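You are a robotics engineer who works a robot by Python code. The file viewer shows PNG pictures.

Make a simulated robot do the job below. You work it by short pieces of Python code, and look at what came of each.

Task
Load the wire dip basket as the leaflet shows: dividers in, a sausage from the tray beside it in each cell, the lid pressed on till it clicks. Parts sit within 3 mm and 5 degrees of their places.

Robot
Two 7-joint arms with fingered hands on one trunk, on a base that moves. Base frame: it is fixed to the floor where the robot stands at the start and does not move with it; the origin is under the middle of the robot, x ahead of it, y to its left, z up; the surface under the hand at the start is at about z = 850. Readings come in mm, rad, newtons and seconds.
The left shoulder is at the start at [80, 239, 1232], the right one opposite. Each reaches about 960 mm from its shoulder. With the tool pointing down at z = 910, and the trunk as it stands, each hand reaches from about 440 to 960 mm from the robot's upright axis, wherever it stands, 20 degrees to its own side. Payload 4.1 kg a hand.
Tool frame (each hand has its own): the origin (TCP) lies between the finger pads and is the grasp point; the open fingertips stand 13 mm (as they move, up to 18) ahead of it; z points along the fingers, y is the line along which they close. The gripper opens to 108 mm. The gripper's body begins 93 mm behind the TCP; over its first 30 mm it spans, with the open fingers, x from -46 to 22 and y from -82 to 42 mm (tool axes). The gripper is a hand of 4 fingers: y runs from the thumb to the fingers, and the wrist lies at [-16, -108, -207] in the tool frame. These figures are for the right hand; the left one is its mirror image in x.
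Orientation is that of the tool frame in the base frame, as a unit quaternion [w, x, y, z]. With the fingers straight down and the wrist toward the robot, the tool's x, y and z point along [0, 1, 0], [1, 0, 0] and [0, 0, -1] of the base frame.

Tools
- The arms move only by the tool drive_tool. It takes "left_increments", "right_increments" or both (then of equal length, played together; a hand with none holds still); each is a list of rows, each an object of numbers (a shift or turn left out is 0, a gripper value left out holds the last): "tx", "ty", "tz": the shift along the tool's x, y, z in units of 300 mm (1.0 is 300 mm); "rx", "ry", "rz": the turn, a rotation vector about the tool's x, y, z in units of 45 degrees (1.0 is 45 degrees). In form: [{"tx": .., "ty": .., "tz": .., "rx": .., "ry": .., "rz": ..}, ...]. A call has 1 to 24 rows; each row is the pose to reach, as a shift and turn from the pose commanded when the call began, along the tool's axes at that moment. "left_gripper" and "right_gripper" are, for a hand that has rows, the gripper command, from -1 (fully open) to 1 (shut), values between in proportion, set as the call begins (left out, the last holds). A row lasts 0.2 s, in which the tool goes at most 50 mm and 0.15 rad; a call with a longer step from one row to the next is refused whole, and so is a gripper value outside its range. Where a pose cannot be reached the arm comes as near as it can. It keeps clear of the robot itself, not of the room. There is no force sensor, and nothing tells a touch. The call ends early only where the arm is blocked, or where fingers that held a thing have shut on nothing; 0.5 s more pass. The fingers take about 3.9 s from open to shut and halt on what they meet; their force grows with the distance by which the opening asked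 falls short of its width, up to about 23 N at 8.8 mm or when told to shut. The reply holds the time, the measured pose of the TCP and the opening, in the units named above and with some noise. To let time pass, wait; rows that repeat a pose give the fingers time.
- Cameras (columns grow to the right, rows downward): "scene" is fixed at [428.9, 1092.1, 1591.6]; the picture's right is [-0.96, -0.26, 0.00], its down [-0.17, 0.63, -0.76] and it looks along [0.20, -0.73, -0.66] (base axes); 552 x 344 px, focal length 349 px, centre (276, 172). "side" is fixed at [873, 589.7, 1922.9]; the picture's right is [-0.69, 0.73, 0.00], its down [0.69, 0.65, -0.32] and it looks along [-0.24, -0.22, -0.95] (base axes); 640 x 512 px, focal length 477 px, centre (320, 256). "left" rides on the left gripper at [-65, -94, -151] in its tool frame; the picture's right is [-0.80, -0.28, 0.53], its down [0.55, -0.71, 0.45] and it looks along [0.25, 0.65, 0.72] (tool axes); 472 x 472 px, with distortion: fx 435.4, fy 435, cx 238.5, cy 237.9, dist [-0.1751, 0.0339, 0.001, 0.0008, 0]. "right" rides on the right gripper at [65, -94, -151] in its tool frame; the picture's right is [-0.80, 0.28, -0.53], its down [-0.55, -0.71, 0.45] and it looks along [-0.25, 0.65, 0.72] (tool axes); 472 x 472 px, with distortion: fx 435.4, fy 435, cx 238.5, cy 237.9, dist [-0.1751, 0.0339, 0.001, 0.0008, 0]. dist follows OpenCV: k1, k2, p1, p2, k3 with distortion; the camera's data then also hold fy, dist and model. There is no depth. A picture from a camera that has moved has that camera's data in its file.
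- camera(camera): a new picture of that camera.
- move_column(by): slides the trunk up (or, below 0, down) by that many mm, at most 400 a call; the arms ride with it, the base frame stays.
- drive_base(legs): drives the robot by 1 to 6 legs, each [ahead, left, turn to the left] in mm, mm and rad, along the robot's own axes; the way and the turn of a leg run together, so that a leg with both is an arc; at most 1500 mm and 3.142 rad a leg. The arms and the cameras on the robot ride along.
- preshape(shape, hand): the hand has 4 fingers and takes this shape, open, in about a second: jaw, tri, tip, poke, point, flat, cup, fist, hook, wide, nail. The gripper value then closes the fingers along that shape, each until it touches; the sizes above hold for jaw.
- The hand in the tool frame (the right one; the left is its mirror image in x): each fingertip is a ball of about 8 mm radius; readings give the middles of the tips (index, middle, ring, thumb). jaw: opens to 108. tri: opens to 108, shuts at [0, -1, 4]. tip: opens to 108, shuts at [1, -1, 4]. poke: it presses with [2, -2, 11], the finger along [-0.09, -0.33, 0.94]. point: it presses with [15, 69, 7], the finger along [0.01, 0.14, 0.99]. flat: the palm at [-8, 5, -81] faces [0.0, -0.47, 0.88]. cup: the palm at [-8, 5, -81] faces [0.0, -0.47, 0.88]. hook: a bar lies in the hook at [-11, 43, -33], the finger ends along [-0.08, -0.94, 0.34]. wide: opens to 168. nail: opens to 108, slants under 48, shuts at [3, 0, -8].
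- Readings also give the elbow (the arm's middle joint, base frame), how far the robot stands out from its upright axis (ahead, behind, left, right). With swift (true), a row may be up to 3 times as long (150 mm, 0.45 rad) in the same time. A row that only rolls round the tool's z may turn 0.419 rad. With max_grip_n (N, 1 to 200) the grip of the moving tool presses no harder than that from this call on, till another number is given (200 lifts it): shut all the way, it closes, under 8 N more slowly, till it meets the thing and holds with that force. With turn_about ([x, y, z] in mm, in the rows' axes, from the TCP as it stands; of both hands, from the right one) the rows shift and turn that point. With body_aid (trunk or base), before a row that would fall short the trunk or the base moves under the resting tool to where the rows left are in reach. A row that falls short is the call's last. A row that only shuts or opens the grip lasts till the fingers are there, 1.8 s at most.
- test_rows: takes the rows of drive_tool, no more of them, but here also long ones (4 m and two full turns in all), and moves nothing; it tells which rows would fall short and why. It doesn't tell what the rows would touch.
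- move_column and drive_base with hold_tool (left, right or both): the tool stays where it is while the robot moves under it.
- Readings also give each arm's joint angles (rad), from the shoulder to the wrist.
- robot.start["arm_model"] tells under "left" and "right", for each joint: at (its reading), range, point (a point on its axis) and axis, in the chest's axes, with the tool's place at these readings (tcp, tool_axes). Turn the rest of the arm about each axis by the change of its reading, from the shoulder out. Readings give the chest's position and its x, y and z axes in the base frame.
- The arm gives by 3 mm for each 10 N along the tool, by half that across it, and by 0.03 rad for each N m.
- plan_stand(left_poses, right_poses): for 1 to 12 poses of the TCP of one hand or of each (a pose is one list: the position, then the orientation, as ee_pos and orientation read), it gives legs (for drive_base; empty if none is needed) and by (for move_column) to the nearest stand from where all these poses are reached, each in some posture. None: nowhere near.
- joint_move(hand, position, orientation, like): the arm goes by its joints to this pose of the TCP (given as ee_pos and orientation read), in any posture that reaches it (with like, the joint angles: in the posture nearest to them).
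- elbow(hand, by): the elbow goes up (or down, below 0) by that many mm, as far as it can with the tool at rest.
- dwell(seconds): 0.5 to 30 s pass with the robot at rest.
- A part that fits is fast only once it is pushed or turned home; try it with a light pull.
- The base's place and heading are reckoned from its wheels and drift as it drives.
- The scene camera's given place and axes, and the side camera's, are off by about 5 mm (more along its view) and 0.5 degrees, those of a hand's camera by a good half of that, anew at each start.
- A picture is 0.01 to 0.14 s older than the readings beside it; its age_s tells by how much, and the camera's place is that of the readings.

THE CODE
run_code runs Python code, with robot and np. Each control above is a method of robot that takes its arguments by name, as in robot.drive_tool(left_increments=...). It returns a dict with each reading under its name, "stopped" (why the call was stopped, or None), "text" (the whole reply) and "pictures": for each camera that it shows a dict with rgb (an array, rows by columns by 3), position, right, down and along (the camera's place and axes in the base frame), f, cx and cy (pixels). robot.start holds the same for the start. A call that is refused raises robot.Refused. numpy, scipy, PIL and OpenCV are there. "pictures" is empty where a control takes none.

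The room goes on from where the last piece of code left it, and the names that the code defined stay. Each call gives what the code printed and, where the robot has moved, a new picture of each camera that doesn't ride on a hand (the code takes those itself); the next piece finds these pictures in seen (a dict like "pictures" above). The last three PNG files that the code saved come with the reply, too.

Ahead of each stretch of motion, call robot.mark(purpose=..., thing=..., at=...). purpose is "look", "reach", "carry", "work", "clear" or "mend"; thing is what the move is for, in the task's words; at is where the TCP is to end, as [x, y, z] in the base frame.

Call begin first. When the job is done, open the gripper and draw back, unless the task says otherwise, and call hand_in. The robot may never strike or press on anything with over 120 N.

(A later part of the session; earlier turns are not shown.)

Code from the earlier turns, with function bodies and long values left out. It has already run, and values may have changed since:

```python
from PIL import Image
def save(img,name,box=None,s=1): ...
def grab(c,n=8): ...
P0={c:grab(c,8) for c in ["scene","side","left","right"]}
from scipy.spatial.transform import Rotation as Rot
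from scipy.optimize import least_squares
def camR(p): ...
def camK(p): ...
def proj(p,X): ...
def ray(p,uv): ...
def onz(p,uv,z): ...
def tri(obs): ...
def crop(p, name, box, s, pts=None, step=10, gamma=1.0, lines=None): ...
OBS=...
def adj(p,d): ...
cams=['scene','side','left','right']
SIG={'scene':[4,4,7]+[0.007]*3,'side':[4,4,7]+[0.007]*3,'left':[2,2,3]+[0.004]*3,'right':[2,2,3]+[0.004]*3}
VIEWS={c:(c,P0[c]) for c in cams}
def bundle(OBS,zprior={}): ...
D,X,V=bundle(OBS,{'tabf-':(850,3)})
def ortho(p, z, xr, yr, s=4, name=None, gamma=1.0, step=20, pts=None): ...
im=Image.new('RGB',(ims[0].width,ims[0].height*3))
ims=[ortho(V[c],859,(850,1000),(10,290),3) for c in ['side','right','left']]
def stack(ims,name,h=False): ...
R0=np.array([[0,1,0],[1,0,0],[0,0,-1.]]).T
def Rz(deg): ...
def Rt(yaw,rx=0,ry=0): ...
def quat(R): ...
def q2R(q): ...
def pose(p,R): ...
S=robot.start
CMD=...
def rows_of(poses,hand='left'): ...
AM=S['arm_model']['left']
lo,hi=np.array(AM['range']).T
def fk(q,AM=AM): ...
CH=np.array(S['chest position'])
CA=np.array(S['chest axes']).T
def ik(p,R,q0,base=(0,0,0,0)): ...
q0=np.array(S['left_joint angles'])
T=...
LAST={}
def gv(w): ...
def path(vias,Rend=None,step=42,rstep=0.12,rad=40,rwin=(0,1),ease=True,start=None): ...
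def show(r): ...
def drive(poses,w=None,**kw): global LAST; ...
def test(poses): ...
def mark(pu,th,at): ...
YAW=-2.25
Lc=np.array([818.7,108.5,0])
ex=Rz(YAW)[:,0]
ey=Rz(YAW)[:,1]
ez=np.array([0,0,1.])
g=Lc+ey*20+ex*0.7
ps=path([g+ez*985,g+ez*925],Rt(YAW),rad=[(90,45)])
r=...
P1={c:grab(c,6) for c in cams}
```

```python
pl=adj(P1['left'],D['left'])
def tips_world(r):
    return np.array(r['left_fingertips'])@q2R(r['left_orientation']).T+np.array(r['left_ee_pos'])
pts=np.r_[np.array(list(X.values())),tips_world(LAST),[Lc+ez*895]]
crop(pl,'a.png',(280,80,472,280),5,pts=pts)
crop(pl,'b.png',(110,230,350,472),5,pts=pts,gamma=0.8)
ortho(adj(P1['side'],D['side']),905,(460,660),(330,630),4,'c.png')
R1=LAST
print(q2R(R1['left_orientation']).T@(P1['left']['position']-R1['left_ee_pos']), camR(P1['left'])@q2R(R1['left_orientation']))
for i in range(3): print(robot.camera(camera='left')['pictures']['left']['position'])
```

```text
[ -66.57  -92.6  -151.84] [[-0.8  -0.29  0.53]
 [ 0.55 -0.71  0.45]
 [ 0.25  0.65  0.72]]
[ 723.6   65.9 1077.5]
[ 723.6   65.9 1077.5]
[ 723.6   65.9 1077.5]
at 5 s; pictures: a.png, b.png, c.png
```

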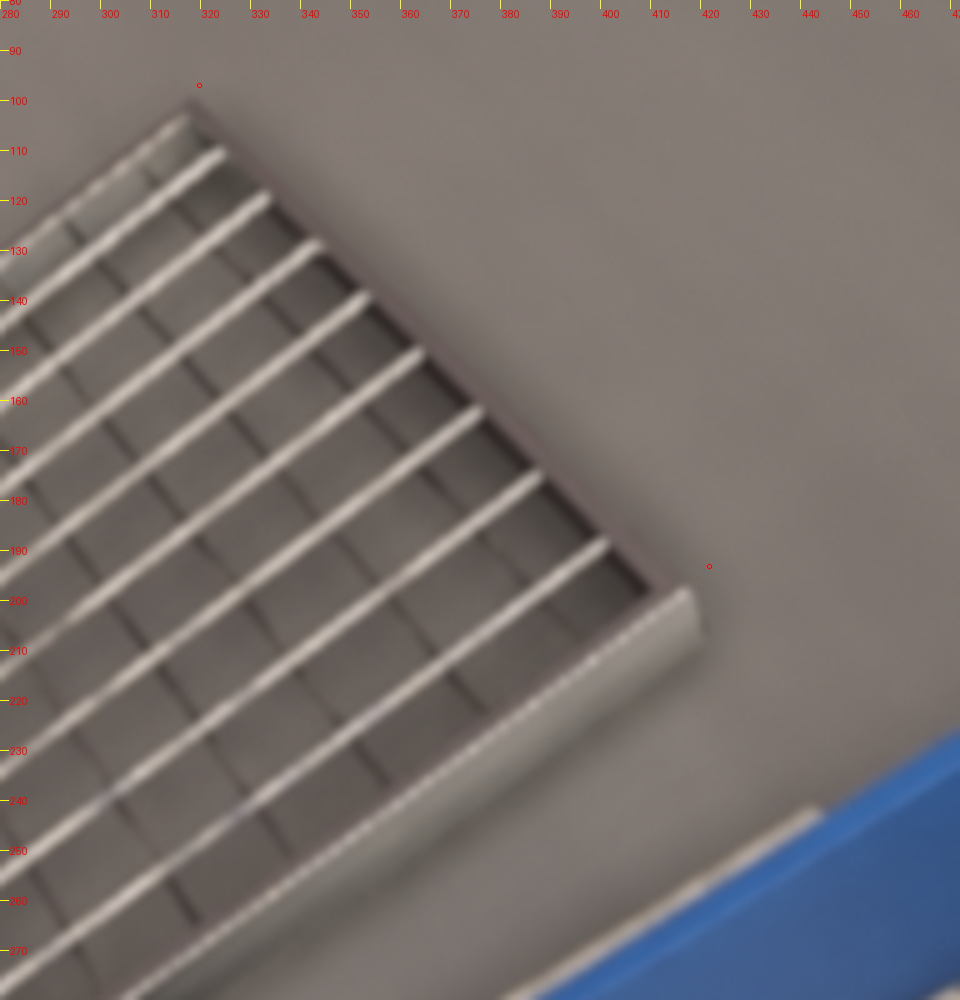

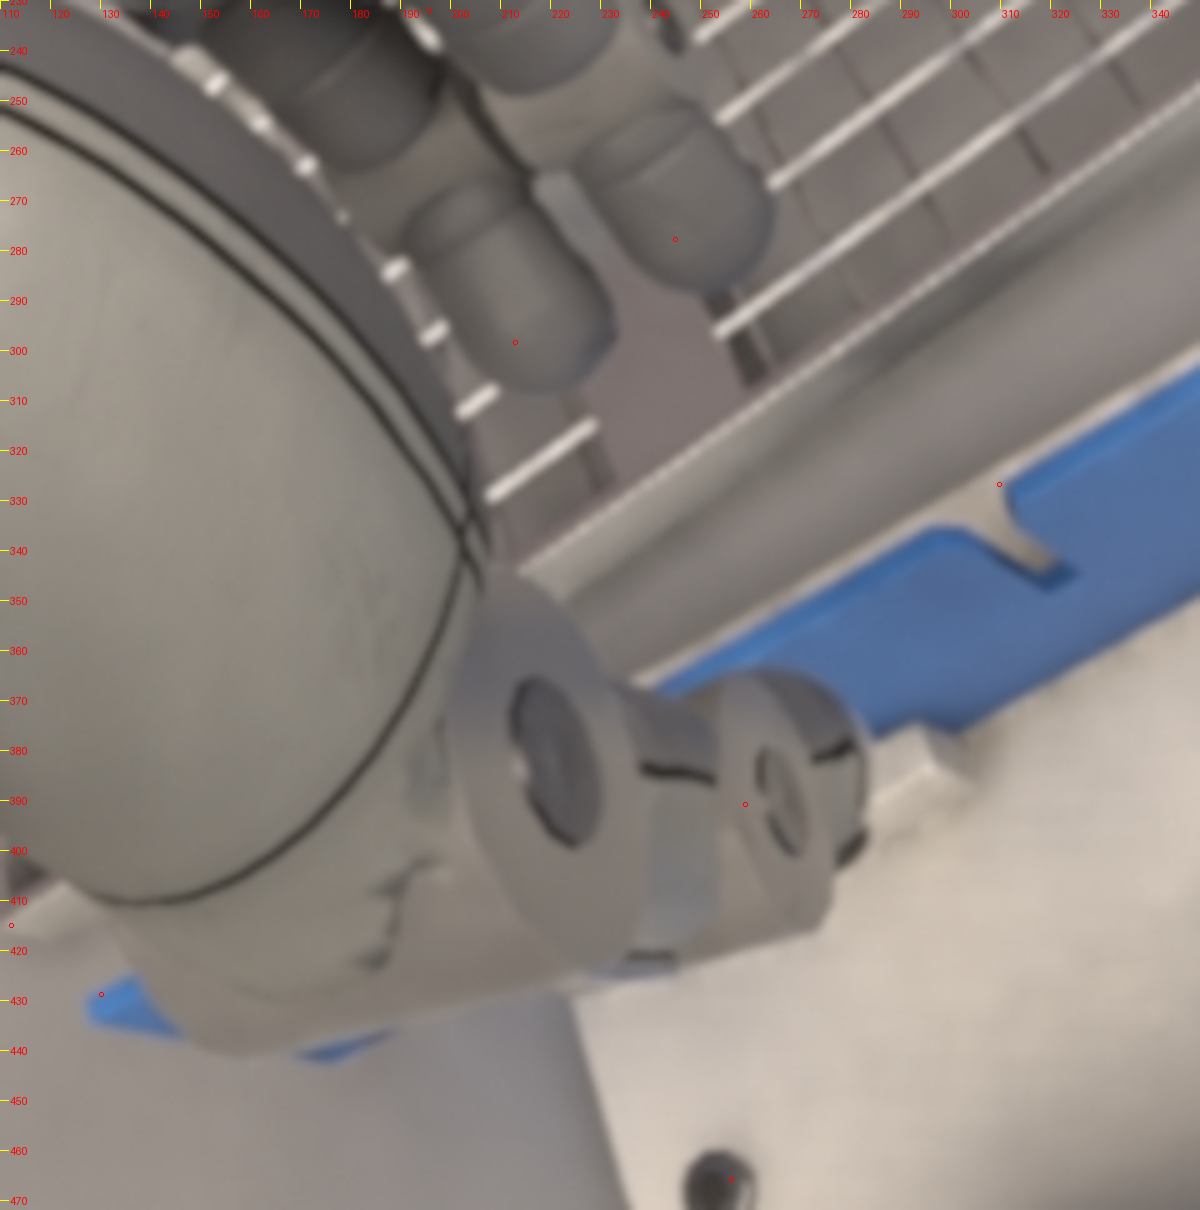

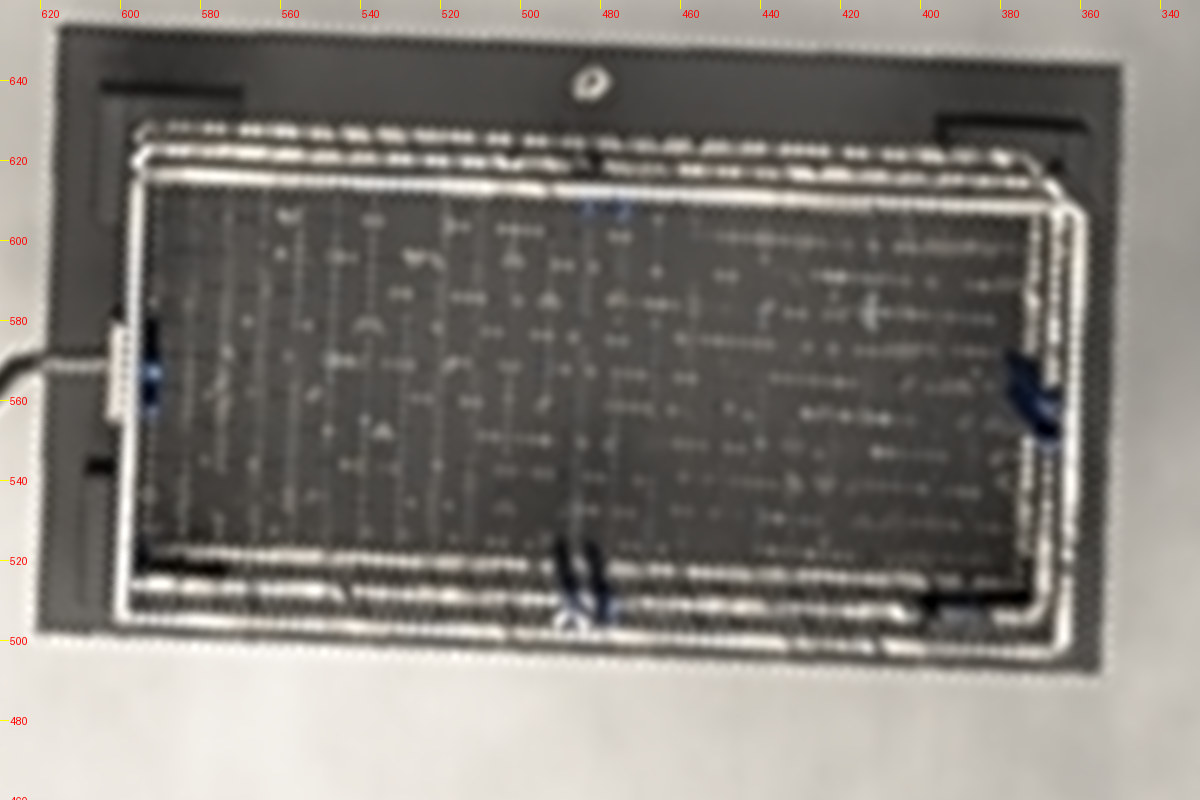

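```python
VIEWS['L1']=('left',P1['left'])
OBS['lidf-']['L1']=(318.3,99.2);OBS['lidn-']['L1']=(417.5,197);OBS['Ltop+']['L1']=(127,431.5);OBS['scr+']['L1']=(253.7,467)
OBS['notch']={'L1':(304,332.3),'right':(46.5,137.8)}
OBS['rackf-']={'L1':(442,241.3),'side':(162.2,237.5)}
OBS['Ltop+']['side']=(218.9,282.2)
tw=tips_world(R1)
KNOWN=[('L1',tw[0],(247.5,271),1.5),('L1',tw[1],(215,291),1.5)]
def bundle(OBS,zprior={},verbose=True):
    names=list(OBS)
    X0=[tri([(VIEWS[c][1],uv) for c,uv in OBS[n].items()])[0] for n in names]
    def res(x):
        D={c:x[6*i:6*i+6] for i,c in enumerate(cams)}
        V={k:adj(p,D[c]) for k,(c,p) in VIEWS.items()}
        r=[D[c]/SIG[c] for c in cams]
        X=x[24:].reshape(-1,3)
        for n,Xi in zip(names,X):
            for c,uv in OBS[n].items(): r.append((proj(V[c],Xi)[0]-uv)/0.6)
            if n in zprior: r.append([(Xi[2]-zprior[n][0])/zprior[n][1]])
        for c,Xi,uv,sg in KNOWN: r.append((proj(V[c],Xi)[0]-uv)/sg)
        return np.concatenate(r)
    s=least_squares(res,np.r_[np.zeros(24),np.ravel(X0)],loss='soft_l1',x_scale=np.r_[np.tile([1,1,1,.002,.002,.002],4),np.ones(3*len(names))])
    D={c:s.x[6*i:6*i+6] for i,c in enumerate(cams)}
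    X=dict(zip(names,s.x[24:].reshape(-1,3)))
    V={k:adj(p,D[c]) for k,(c,p) in VIEWS.items()}
    for c in cams: print(c,D[c][:3],np.degrees(D[c][3:]))
    for n in names: print(n,X[n],{c:tuple(np.round(proj(V[c],X[n])[0]-uv,1).tolist()) for c,uv in OBS[n].items()})
    for c,Xi,uv,sg in KNOWN: print('known',c,proj(V[c],Xi)[0]-uv)
    return D,X,V
D,X,V=bundle(OBS,{'tabf-':(850,3)})
print(q2R(R1['left_orientation']).T@(V['L1']['position']-R1['left_ee_pos']))
stack([ortho(V[c],895,(770,850),(-20,250),4) for c in ['side','right','left','L1']],'a.png')
```

```text
scene [3.37 1.27 0.25] [-0.15  0.22 -0.53]
side [0.25 0.39 0.1 ] [-0.11 -0.06 -0.08]
left [0.14 1.95 1.68] [-0.15 -0.13  0.05]
right [-1.85 -0.79 -6.52] [ 0.07 -0.37  0.06]
knob [919.12 153.46 889.35] {'side': (0.6, -0.2), 'right': (0.5, -0.0), 'left': (-0.1, 0.1), 'scene': (0.0, 0.2)}
Ltop- [810.37  -2.   896.25] {'side': (0.0, -0.1), 'right': (-0.0, 0.0), 'scene': (-0.2, 0.1)}
Ltop+ [819.03 228.27 896.95] {'side': (0.1, -0.5), 'left': (-0.1, 0.2), 'scene': (0.0, -0.0), 'L1': (0.0, -0.1)}
Stop- [742.77  62.77 897.51] {'side': (-0.1, 0.1), 'right': (-0.1, 0.1), 'scene': (-0.3, -0.4)}
rackn- [716.97  36.25 853.98] {'side': (-0.0, -0.0), 'right': (-0.0, 0.0)}
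rackn+ [723.1  195.16 852.52] {'side': (-0.0, 0.0), 'scene': (0.0, -0.0)}
scr- [777.49  46.29 855.58] {'side': (0.2, 0.1), 'right': (0.1, -0.0), 'scene': (0.3, 0.0)}
scr+ [782.27 182.43 855.97] {'side': (-0.0, 0.4), 'left': (0.2, -0.2), 'scene': (-0.1, 0.1), 'L1': (-0.0, 0.1)}
lidn- [864.59  28.34 859.32] {'side': (-0.3, 0.2), 'right': (-0.4, -0.3), 'L1': (0.2, -0.0)}
lidn+ [855.01 273.81 860.81] {'side': (-0.0, -0.0), 'left': (-0.0, 0.0)}
lidf+ [976.96 277.02 861.08] {'side': (-0.5, 0.0), 'left': (0.1, -0.0), 'right': (-0.3, -0.0)}
lidf- [983.82  32.99 861.78] {'side': (-0.2, -0.2), 'right': (0.1, 0.2), 'L1': (-0.2, 0.1)}
trayf- [686.47   2.01 868.89] {'side': (-0.0, -0.0), 'right': (0.0, -0.0), 'scene': (0.1, 0.1)}
trayn- [468.58   9.12 870.27] {'side': (0.0, -0.1), 'scene': (-0.1, 0.1)}
trayf+ [695.42 250.21 869.33] {'side': (-0.5, -1.6), 'left': (-0.2, 0.2), 'scene': (-0.2, 0.2)}
trayn+ [477.42 254.93 867.94] {'side': (0.0, -0.1), 'scene': (-0.1, 0.1)}
matf- [627.28 340.9  854.3 ] {'side': (0.1, -0.0), 'left': (0.0, -0.0), 'scene': (-0.0, 0.1)}
matf+ [637.66 618.89 850.86] {'side': (-0.0, 0.2), 'scene': (0.2, -0.1)}
matn+ [478.1  624.09 851.62] {'side': (-0.0, 0.2), 'scene': (0.2, -0.1)}
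leafb [680.78 455.74 855.23] {'side': (-0.1, 0.1), 'scene': (0.6, 0.1), 'left': (-0.1, -0.1)}
leaft [ 826.6   419.52 1114.94] {'side': (0.3, 0.0), 'scene': (-0.2, -0.1), 'left': (0.1, -0.1)}
tabf- [1066.21 -105.5   851.25] {'side': (0.3, 0.6), 'right': (0.2, 0.2), 'scene': (0.1, -0.4)}
notch [813.68 113.35 898.2 ] {'L1': (0.1, -0.0), 'right': (-0.2, -0.1)}
rackf- [835.58  33.46 854.37] {'L1': (0.0, -0.0), 'side': (0.1, 0.0)}
known L1 [-0.52  0.17]
known L1 [0.15 0.75]
[ -65.19  -92.94 -149.69]
at 5 s; pictures: a.png
```

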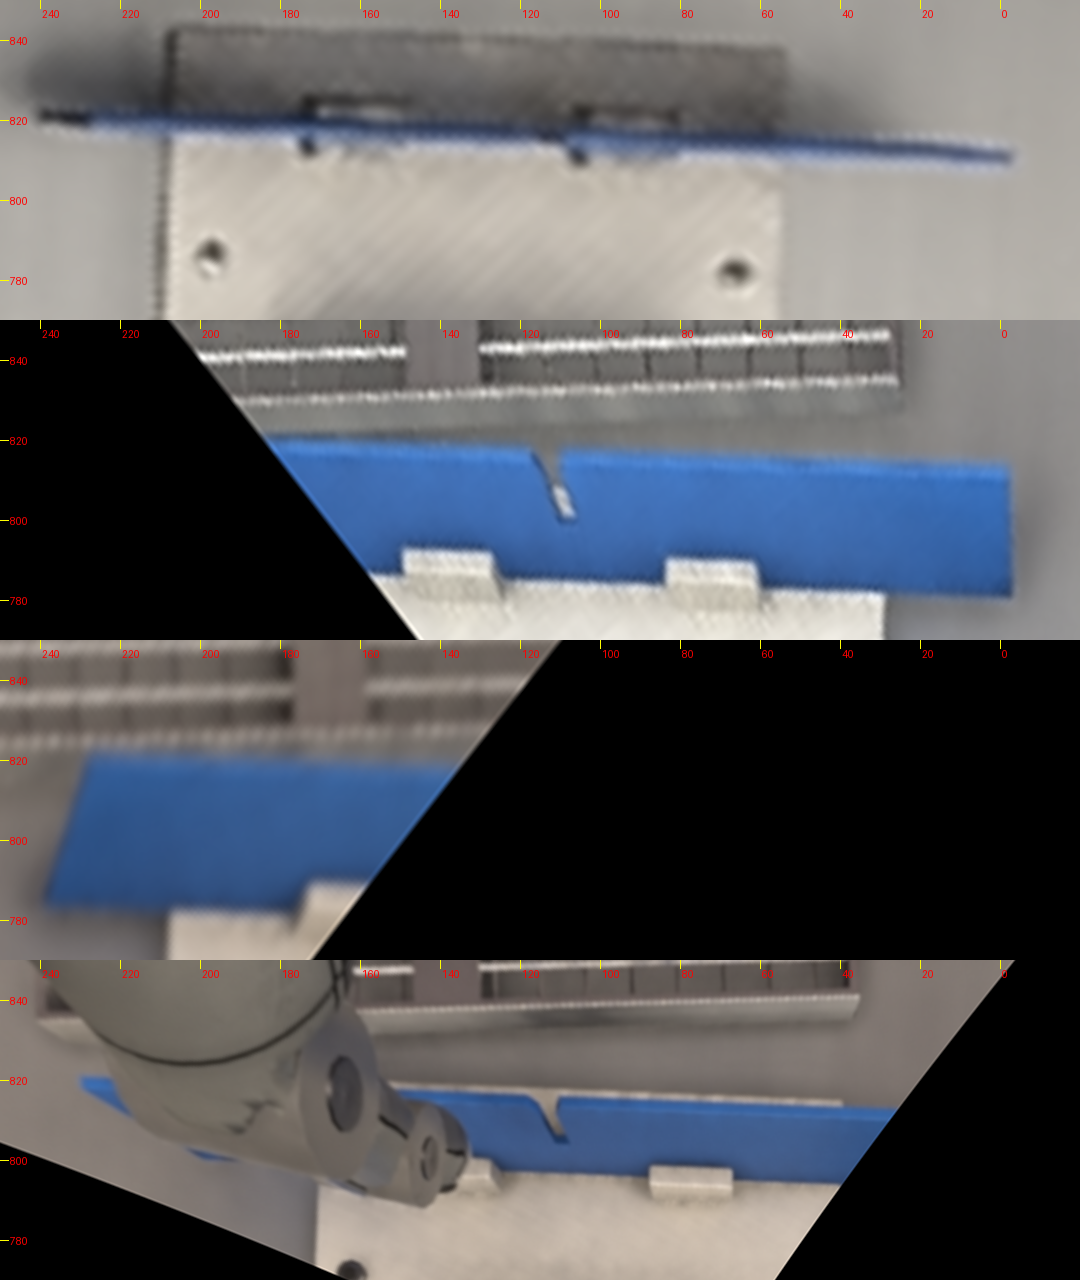

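```python
YAW=-2.2
ex=Rz(YAW)[:,0]; ey=Rz(YAW)[:,1]
Lc=np.array([814.6,113.2,0])
OFF=np.array([1.0,-0.2,-0.5])
g=Lc+ey*19+ex*0.4
mark('reach','long divider',g+ez*887)
ps=path([g+ez*908+OFF,g+ez*887+OFF],Rt(YAW),step=16,rad=12)
r=drive(ps,22); R2=r
P2={c:grab(c,6) for c in cams}
pl=adj(P2['left'],D['left'])
def rect(c,u,v,a,b):
    C=[c+u*a*i+v*b*j for i,j in [(-1,-1),(1,-1),(1,1),(-1,1)]]
    return [(C[i],C[(i+1)%4]) for i in range(4)]
crop(pl,'a.png',(120,120,472,472),3.2,pts=np.r_[tips_world(r),[Lc+ez*897]],lines=rect(Lc+ez*876-ex*1.5,ey,ez,115.2,21),gamma=.8)
crop(adj(P2['right'],D['right']),'b.png',(0,60,160,260),5,pts=tips_world(r))
crop(adj(P2['scene'],D['scene']),'c.png',(200,70,300,170),9,pts=tips_world(r))
```

```text
t 6.2 stopped None pos [816.7 131.4 886.8] err [-0.03 -0.57  0.3 ] rot err deg(base) [0.08 0.08 0.09] w 21.7
 tips [[-9.2, 19.2, 3.6], [9.3, 18.1, 4.3], [27.0, -8.3, -58.3], [1.0, -19.0, 3.0]] q [0.984, 0.475, -0.892, 1.272, 0.557, -1.176, 0.866] elbow [417.9, 335.0, 1065.2] chest [5.9, 0.4, 1229.9] [-0.9, -2.3, 0.003]
at 6 s; pictures: scene, side, a.png, b.png, c.png
```

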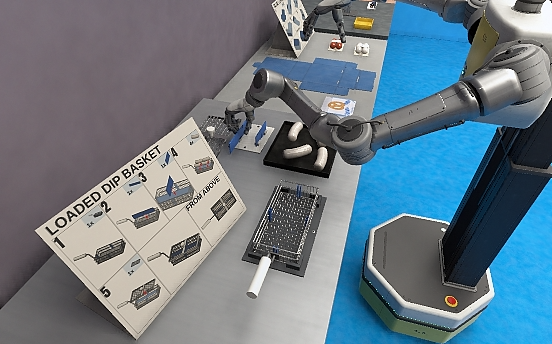

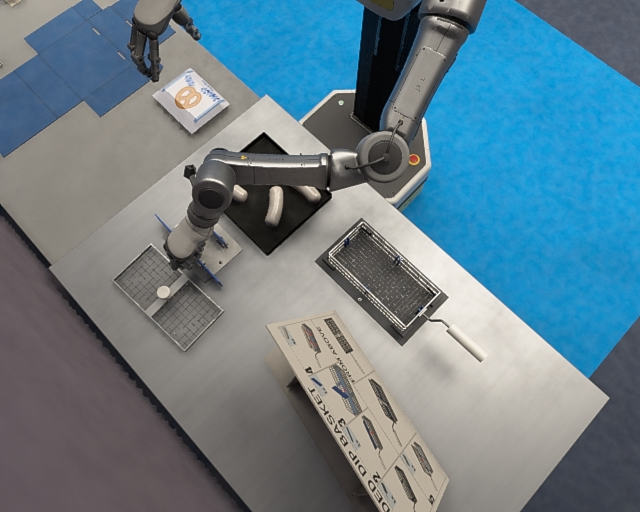

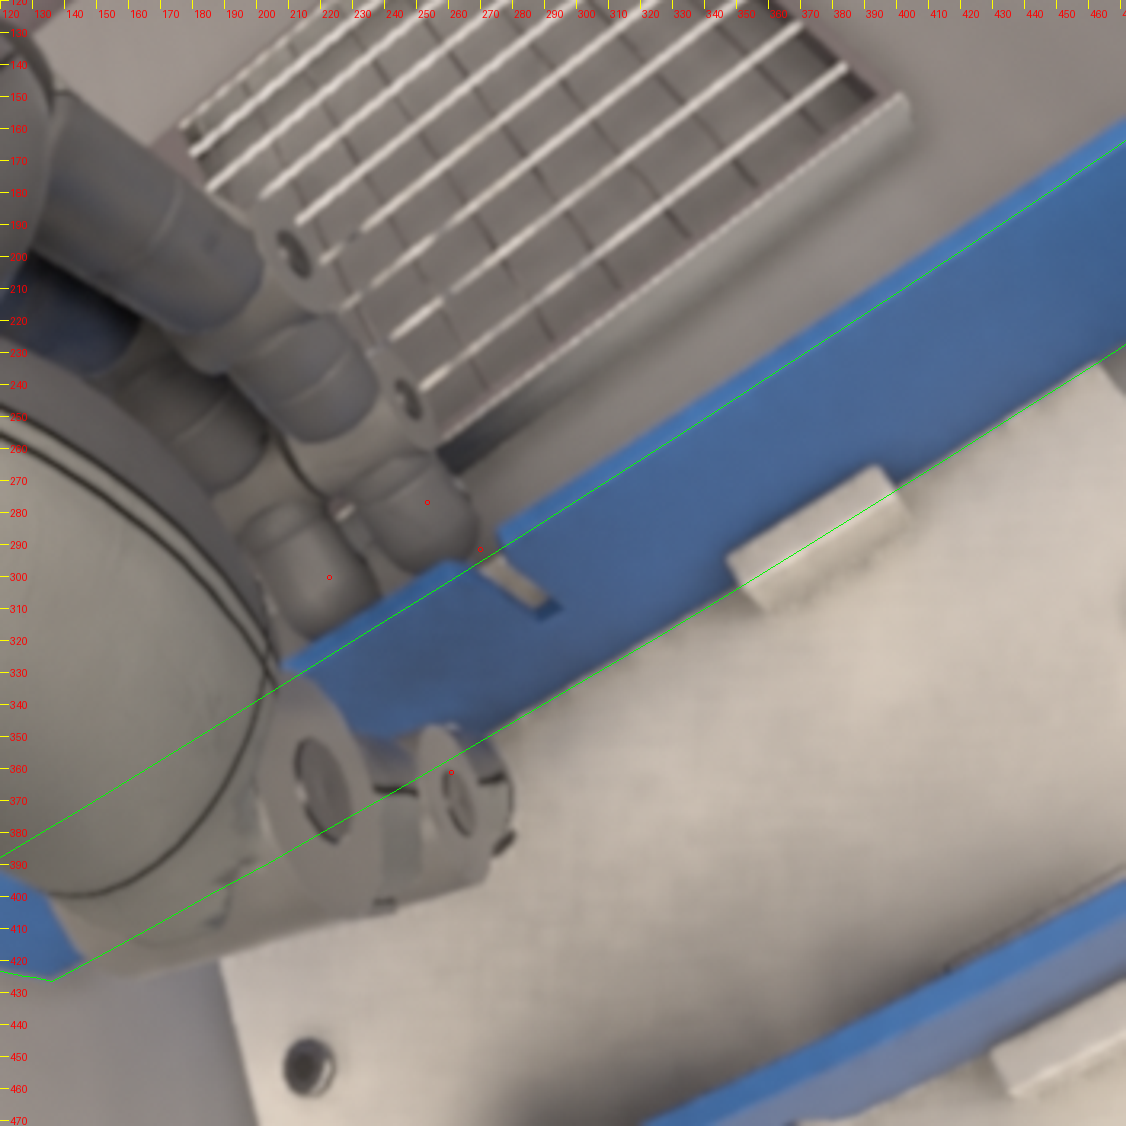

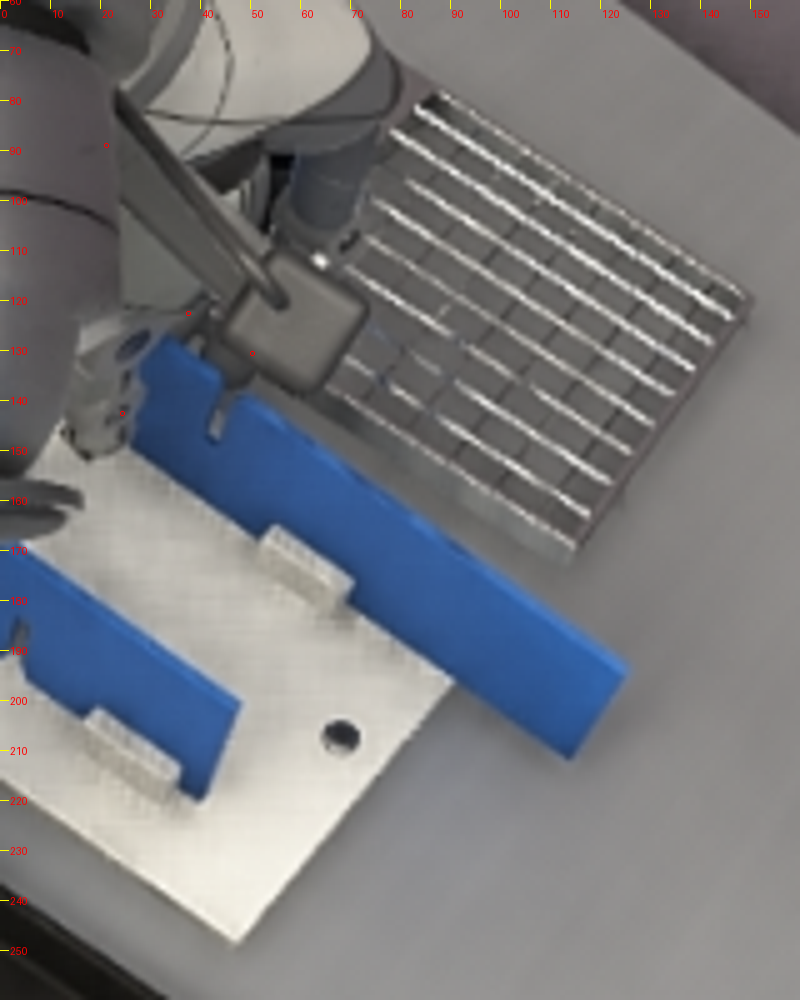

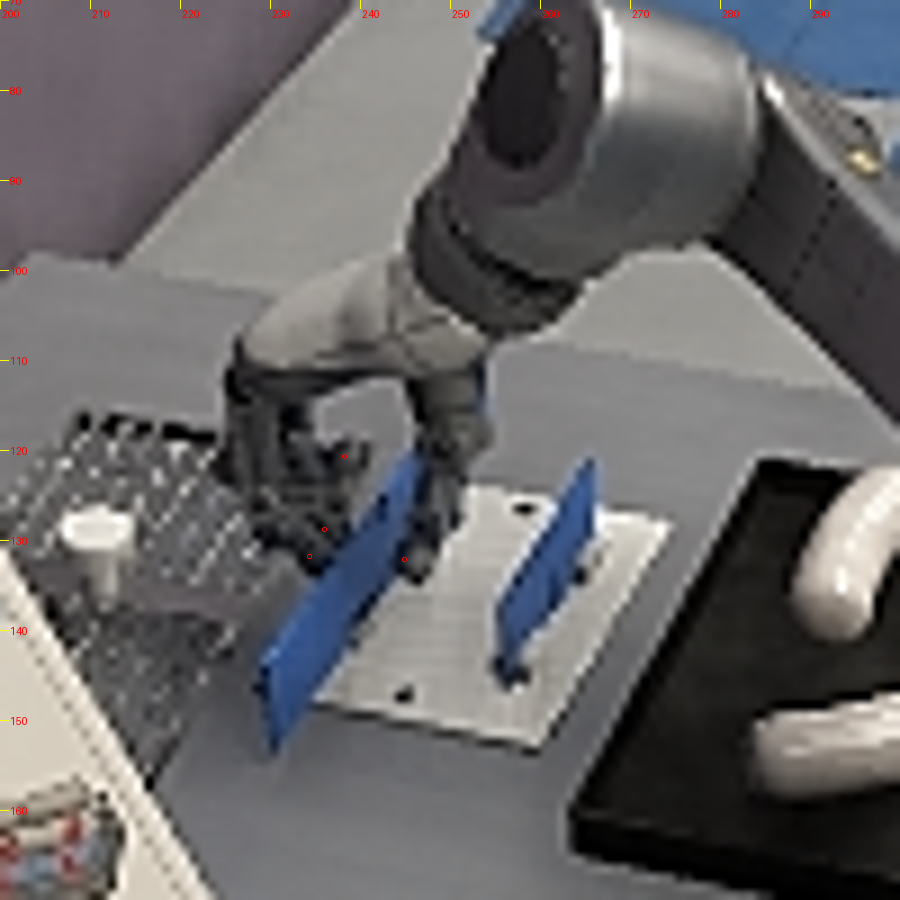

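```python
r=drive([CMD['left']],0,max_grip_n=15); R3=r
P3={c:grab(c,6) for c in cams}
pl=adj(P3['left'],D['left'])
crop(pl,'a.png',(60,120,472,472),2.8,pts=np.r_[tips_world(r),[Lc+ez*897]],lines=rect(Lc+ez*876-ex*1.5,ey,ez,115.2,21),gamma=.8)
crop(adj(P3['right'],D['right']),'b.png',(0,60,160,260),5,pts=tips_world(r),lines=rect(Lc+ez*876-ex*1.5,ey,ez,115.2,21))
```

```text
t 8.1 stopped None pos [817.  131.2 886.8] err [ 0.27 -0.77  0.3 ] rot err deg(base) [0.   0.   0.09] w 0.0
 tips [[-10.4, 7.2, 3.8], [9.4, 6.9, 3.6], [27.1, -7.2, -66.2], [-0.6, -7.5, 3.1]] q [0.984, 0.475, -0.892, 1.272, 0.557, -1.176, 0.866] elbow [417.9, 335.0, 1065.2] chest [6.1, 0.4, 1229.8] [-0.9, -2.3, 0.003]
at 8 s; pictures: scene, side, a.png, b.png
```

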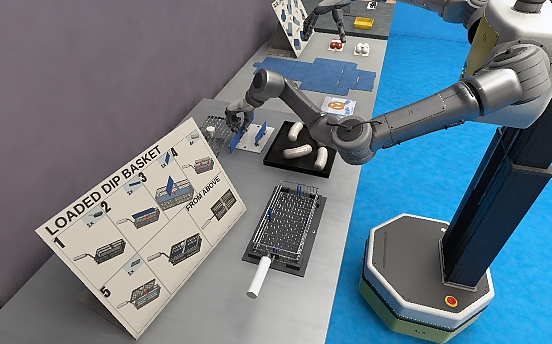

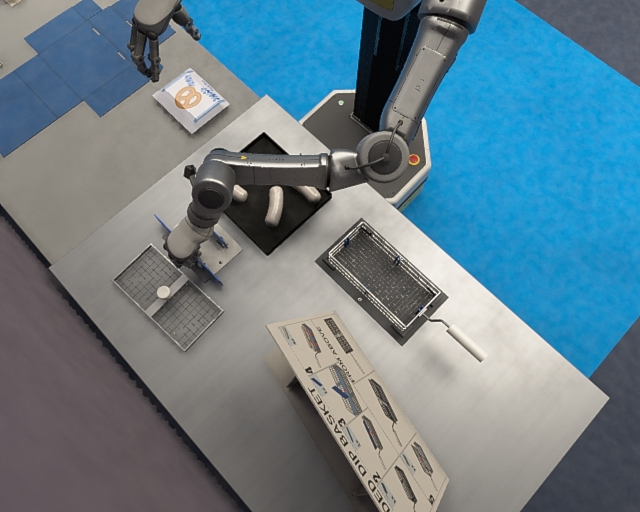

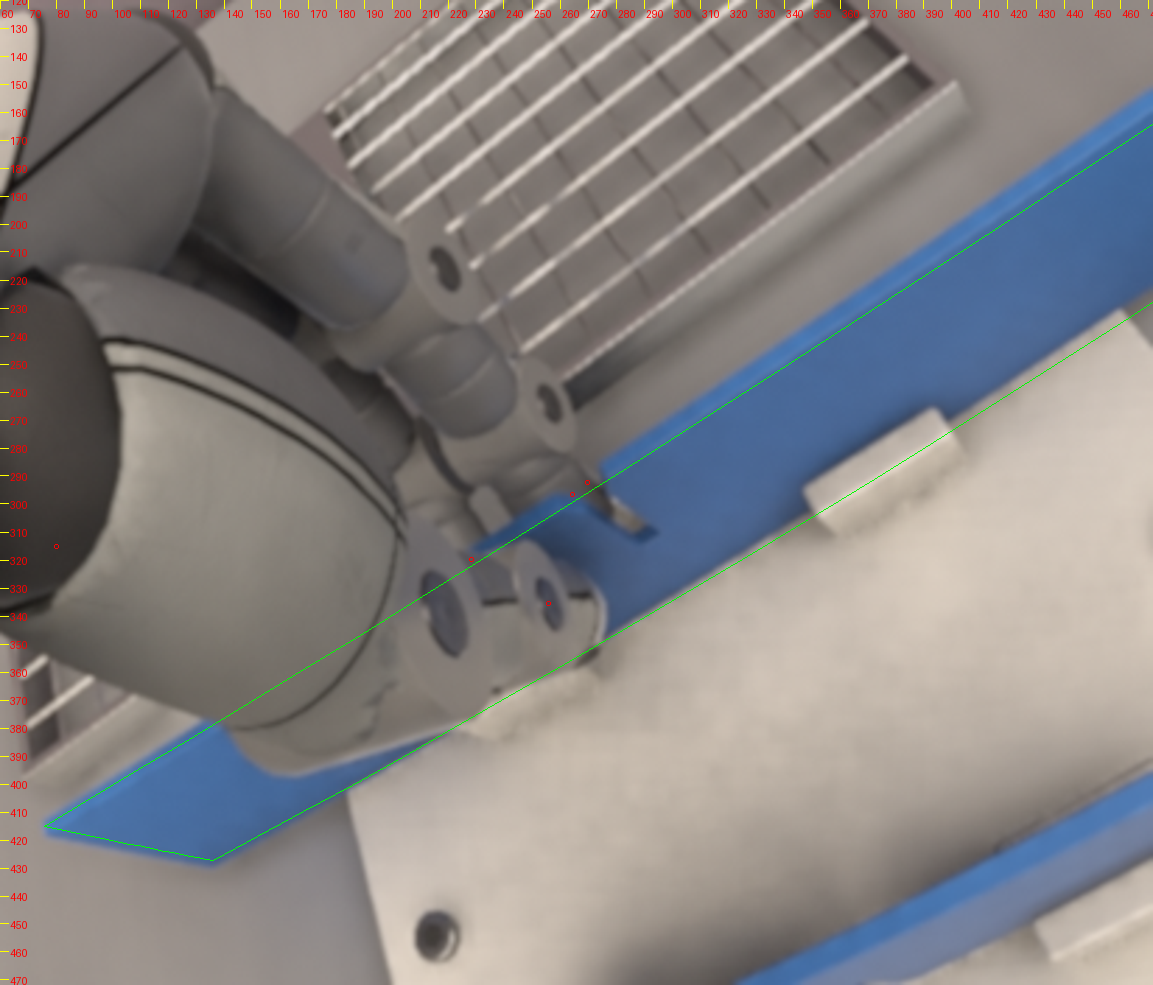

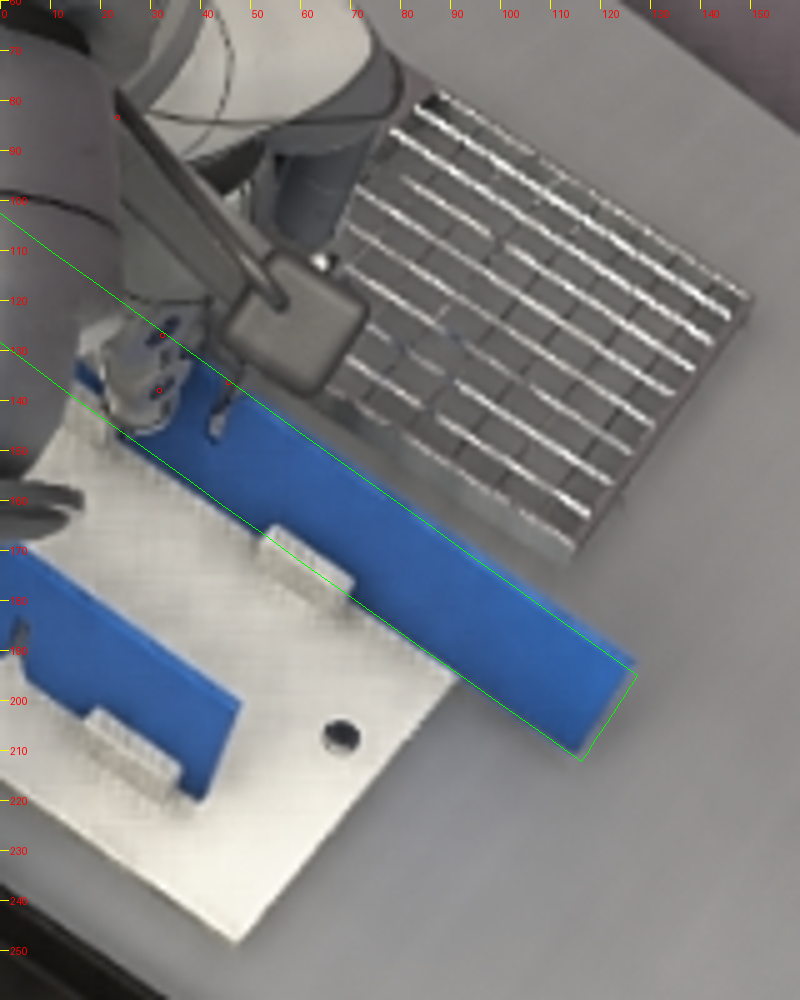

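```python
Bc=np.array([552.8,483.0,0])
mark('carry','long divider',Bc+ey*19+ez*892)
ps=path([CMD['left'][0]+ez*40],step=14)
r=drive(ps); R4=r
P4={c:grab(c,6) for c in cams}
A=lambda P,c: adj(P[c],D[c])
ln=rect(Lc+ez*916-ex*1.5,ey,ez,115.2,21)
crop(A(P4,'left'),'a.png',(60,120,472,472),2.8,pts=np.r_[tips_world(r),[Lc+ez*937]],lines=ln,gamma=.8)
crop(A(P4,'right'),'b.png',(0,60,160,260),5,pts=tips_world(r),lines=ln)
crop(A(P4,'side'),'c.png',(130,190,250,300),8,lines=ln)
```

```text
t 9.4 stopped None pos [816.  129.9 927.9] err [-0.73 -2.07  1.4 ] rot err deg(base) [0.08 0.08 0.09] w 0.0
 tips [[-9.1, 8.0, 3.8], [8.7, 6.1, 3.8], [26.9, -4.9, -71.1], [-0.6, -7.5, 3.1]] q [1.021, 0.496, -0.86, 1.325, 0.588, -1.251, 0.857] elbow [423.3, 336.7, 1083.9] chest [6.0, 0.3, 1229.8] [-0.9, -2.3, 0.003]
at 9 s; pictures: scene, side, a.png, b.png, c.png
```

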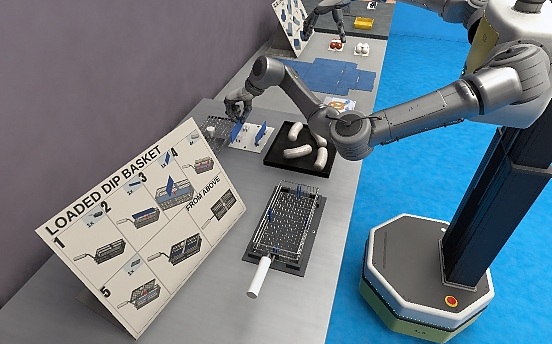

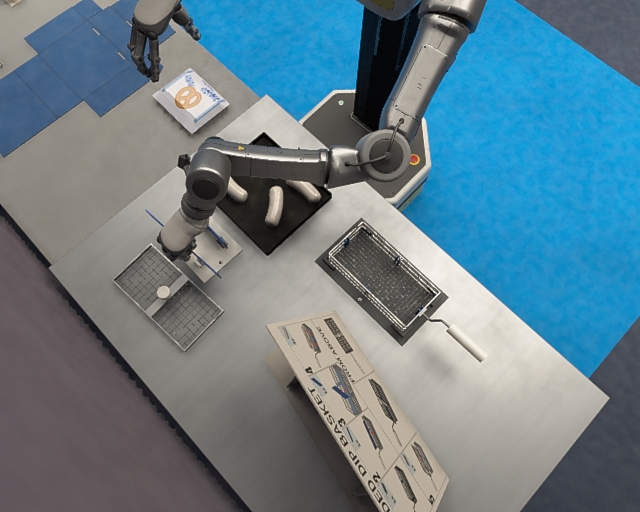

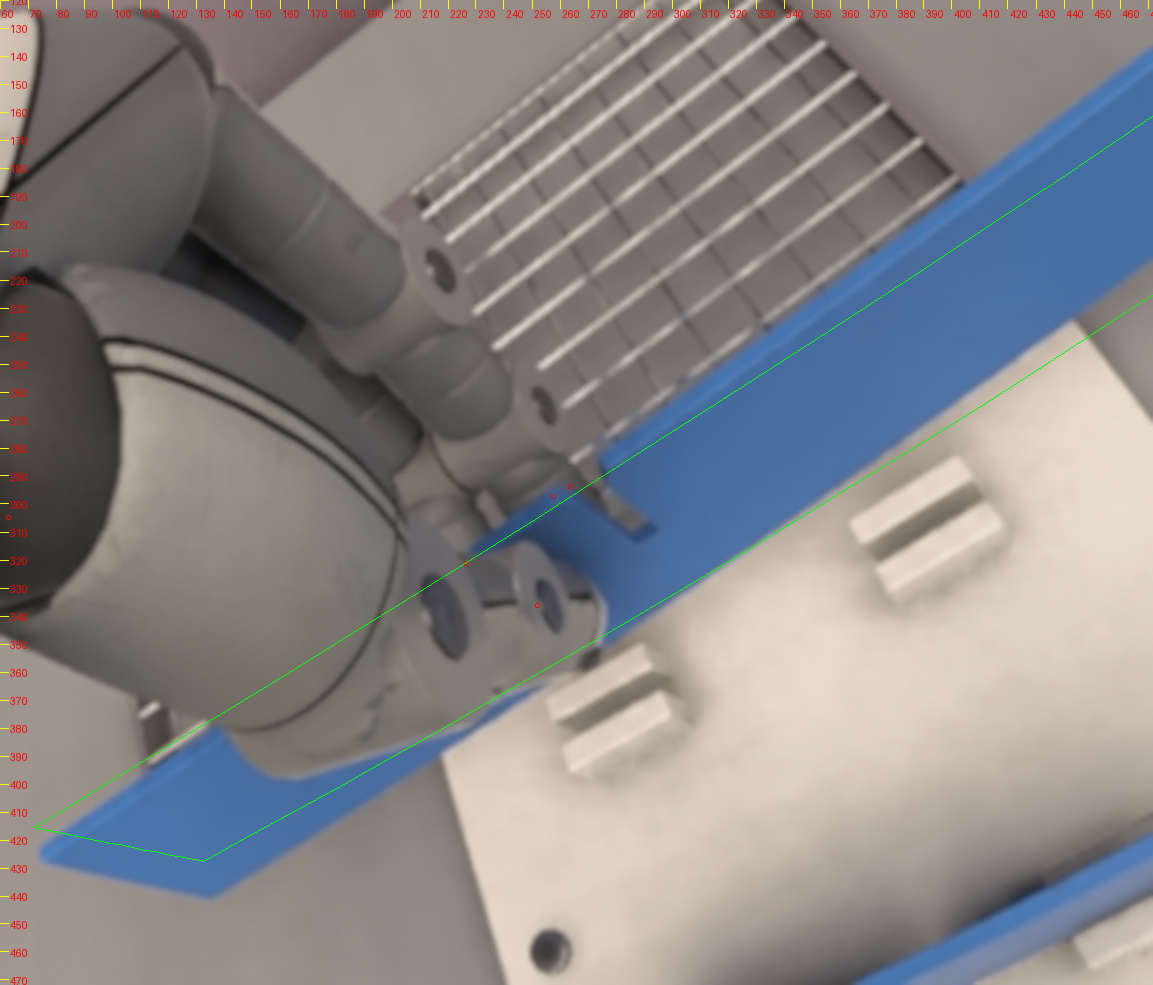

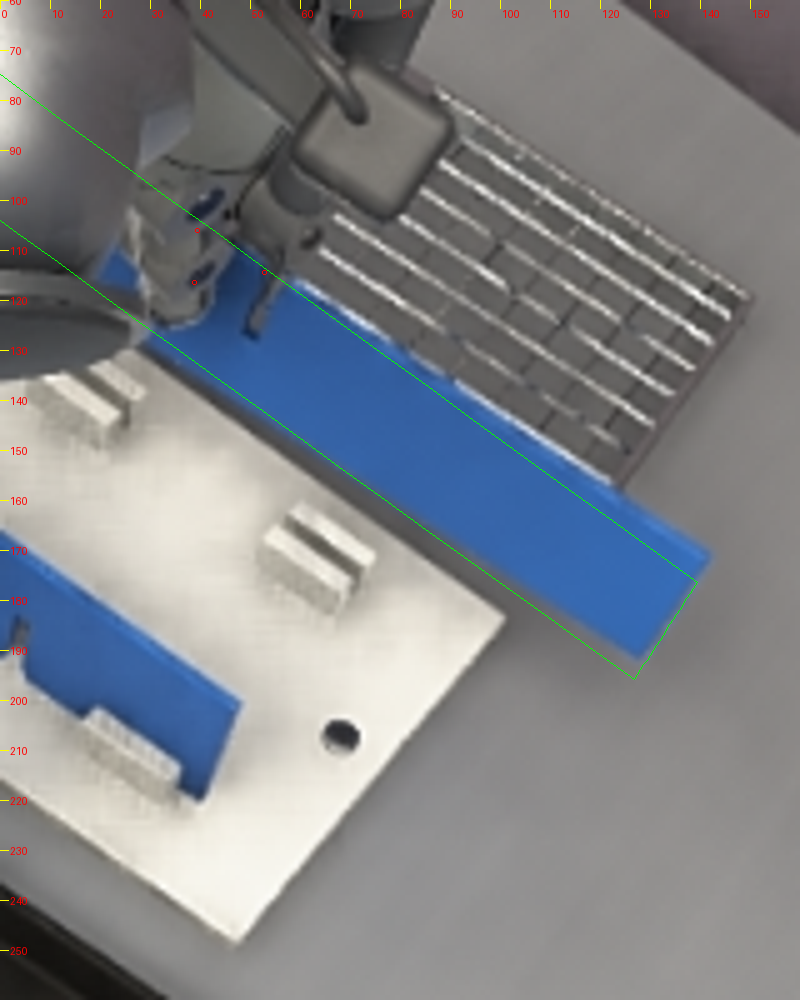

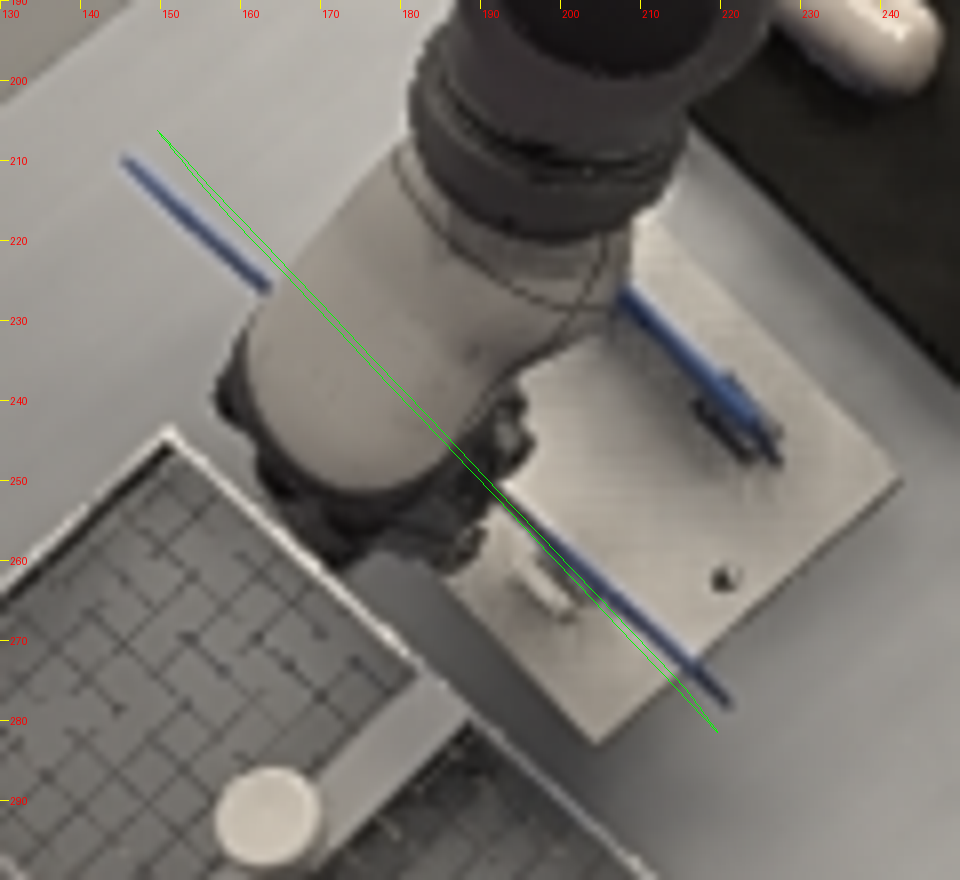

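```python
from scipy.ndimage import map_coordinates
import itertools
def samp(img,uv): return map_coordinates(img,[uv[...,1]-.5,uv[...,0]-.5],order=1,mode='constant',cval=np.nan)
def box_sil(c,R,h,cam):
    loc=R.T@(cam-c);E=[]
    for ax in range(3):
        a,b=[k for k in range(3) if k!=ax]
        for sa in (-1,1):
            for sb in (-1,1):
                if (loc[a]*sa>h[a])!=(loc[b]*sb>h[b]):
                    p=np.zeros(3);p[a]=sa;p[b]=sb;q=p.copy();p[ax]=-1;q[ax]=1;E.append((p,q,ax))
    return E
def box_lines(c,R,h,p): return [(c+R@(a*h),c+R@(b*h)) for a,b,_ in box_sil(c,R,h,p['position'])]
def fit_box(views,c,R,h,freedim=False,rngs=(6,4,2.5,2),wts=None,prior=None):
    c=np.array(c,float);h=np.array(h,float)
    for rng in rngs:
        M=[]
        for vi,p in enumerate(views):
            im=p['rgb'];bl=(im[...,2]-im[...,0])
            cc=proj(p,c)[0]
            for a,b,ax in box_sil(c,R,h,p['position']):
                if h[ax]<5: continue
                for t in np.linspace(.06,.94,max(8,int(h[ax]/2.5))):
                    u=a+(b-a)*t; uv=proj(p,c+R@(u*h))[0]; d=proj(p,c+R@((u+(b-a)*.01)*h))[0]-uv; d/=np.linalg.norm(d)
                    if (c+R@(u*h)-p['position'])@p['along']<20: continue
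                    n=np.array([-d[1],d[0]]); ui=np.zeros(3);ui[ax]=u[ax]
                    if n@(proj(p,c+R@(ui*h))[0]-uv)>0:n=-n
                    s=np.arange(-rng-2.5,rng+2.51,.25);v=samp(bl,uv+s[:,None]*n)
                    if np.isnan(v).any(): continue
                    k0=int(np.argmax(v[:len(v)*2//3])); vin=v[k0];vout=np.min(v[-6:])
                    if vin<25 or vout>12: continue
                    gr=-np.gradient(v);k=int(np.argmax(gr))
                    if abs(s[k])>rng: continue
                    m=(abs(s-s[k])<=2.5)&(gr>0); e=(s[m]*gr[m]).sum()/gr[m].sum()
                    M.append((vi,u,n,uv+e*n))
        def res(x):
            c2=c+x[:3];R2=Rot.from_rotvec(x[3:6]).as_matrix()@R;h2=h+(x[6:9] if freedim else 0)
            out=[]
            for vi,p in enumerate(views):
                m=[q for q in M if q[0]==vi]
                if m:
                    uv=proj(p,c2+(np.array([q[1] for q in m])*h2)@R2.T)
                    out.append(((uv-np.array([q[3] for q in m]))*np.array([q[2] for q in m])).sum(1)*(wts[vi] if wts else 1))
            out.append(x[:3]*.02);out.append(x[3:6]*1);out.append(x[6:]*.05)
            if prior: out.append(prior(c2,R2))
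            return np.concatenate(out)
        s=least_squares(res,np.zeros(9),loss='soft_l1',f_scale=.4)
        c=c+s.x[:3];R=Rot.from_rotvec(s.x[3:6]).as_matrix()@R
        if freedim:h=h+s.x[6:9]
    print('n',[sum(q[0]==vi for q in M) for vi in range(len(views))],'medres',np.median(abs(s.fun)).round(2),'c',c,'zyx',Rot.from_matrix(R).as_euler('ZYX',degrees=True),'dims',2*h)
    return c,R,h
hL=np.array([1.5,115.2,21])
c0,Rb0,hL=fit_box([A(P0,'left'),A(P0,'right'),A(P1,'left'),A(P2,'left'),A(P0,'scene')],Lc+ez*876,Rz(YAW),hL,True)
c4,Rb4,_=fit_box([A(P4,'left'),A(P4,'right'),A(P4,'scene'),A(P4,'side')],Lc+ez*917+ex*2-ey,Rz(YAW+4.3),hL)
Rh=q2R(R4['left_orientation']);print('in hand',Rh.T@(c4-R4['left_ee_pos']))
crop(A(P4,'left'),'a.png',(60,120,472,472),2.8,lines=box_lines(c4,Rb4,hL,A(P4,'left')),gamma=.8)
crop(A(P4,'right'),'b.png',(0,60,160,260),5,lines=box_lines(c4,Rb4,hL,A(P4,'right')))
stack([crop(A(P4,'side'),None,(130,190,250,300),6,lines=box_lines(c4,Rb4,hL,A(P4,'side'))),crop(A(P4,'scene'),None,(210,85,280,160),9,lines=box_lines(c4,Rb4,hL,A(P4,'scene')))],'c.png',True)
```

```text
n [38, 70, 48, 56, 107] medres 0.19 c [812.68 112.98 879.05] zyx [-2.79  0.34 -0.94] dims [  0.86 231.13  43.47]
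n [80, 62, 58, 15] medres 0.14 c [815.96 114.75 912.99] zyx [2.2  3.37 1.04] dims [  0.86 231.13  43.47]
in hand [-15.16   0.54  14.89]
at 9 s; pictures: a.png, b.png, c.png
```

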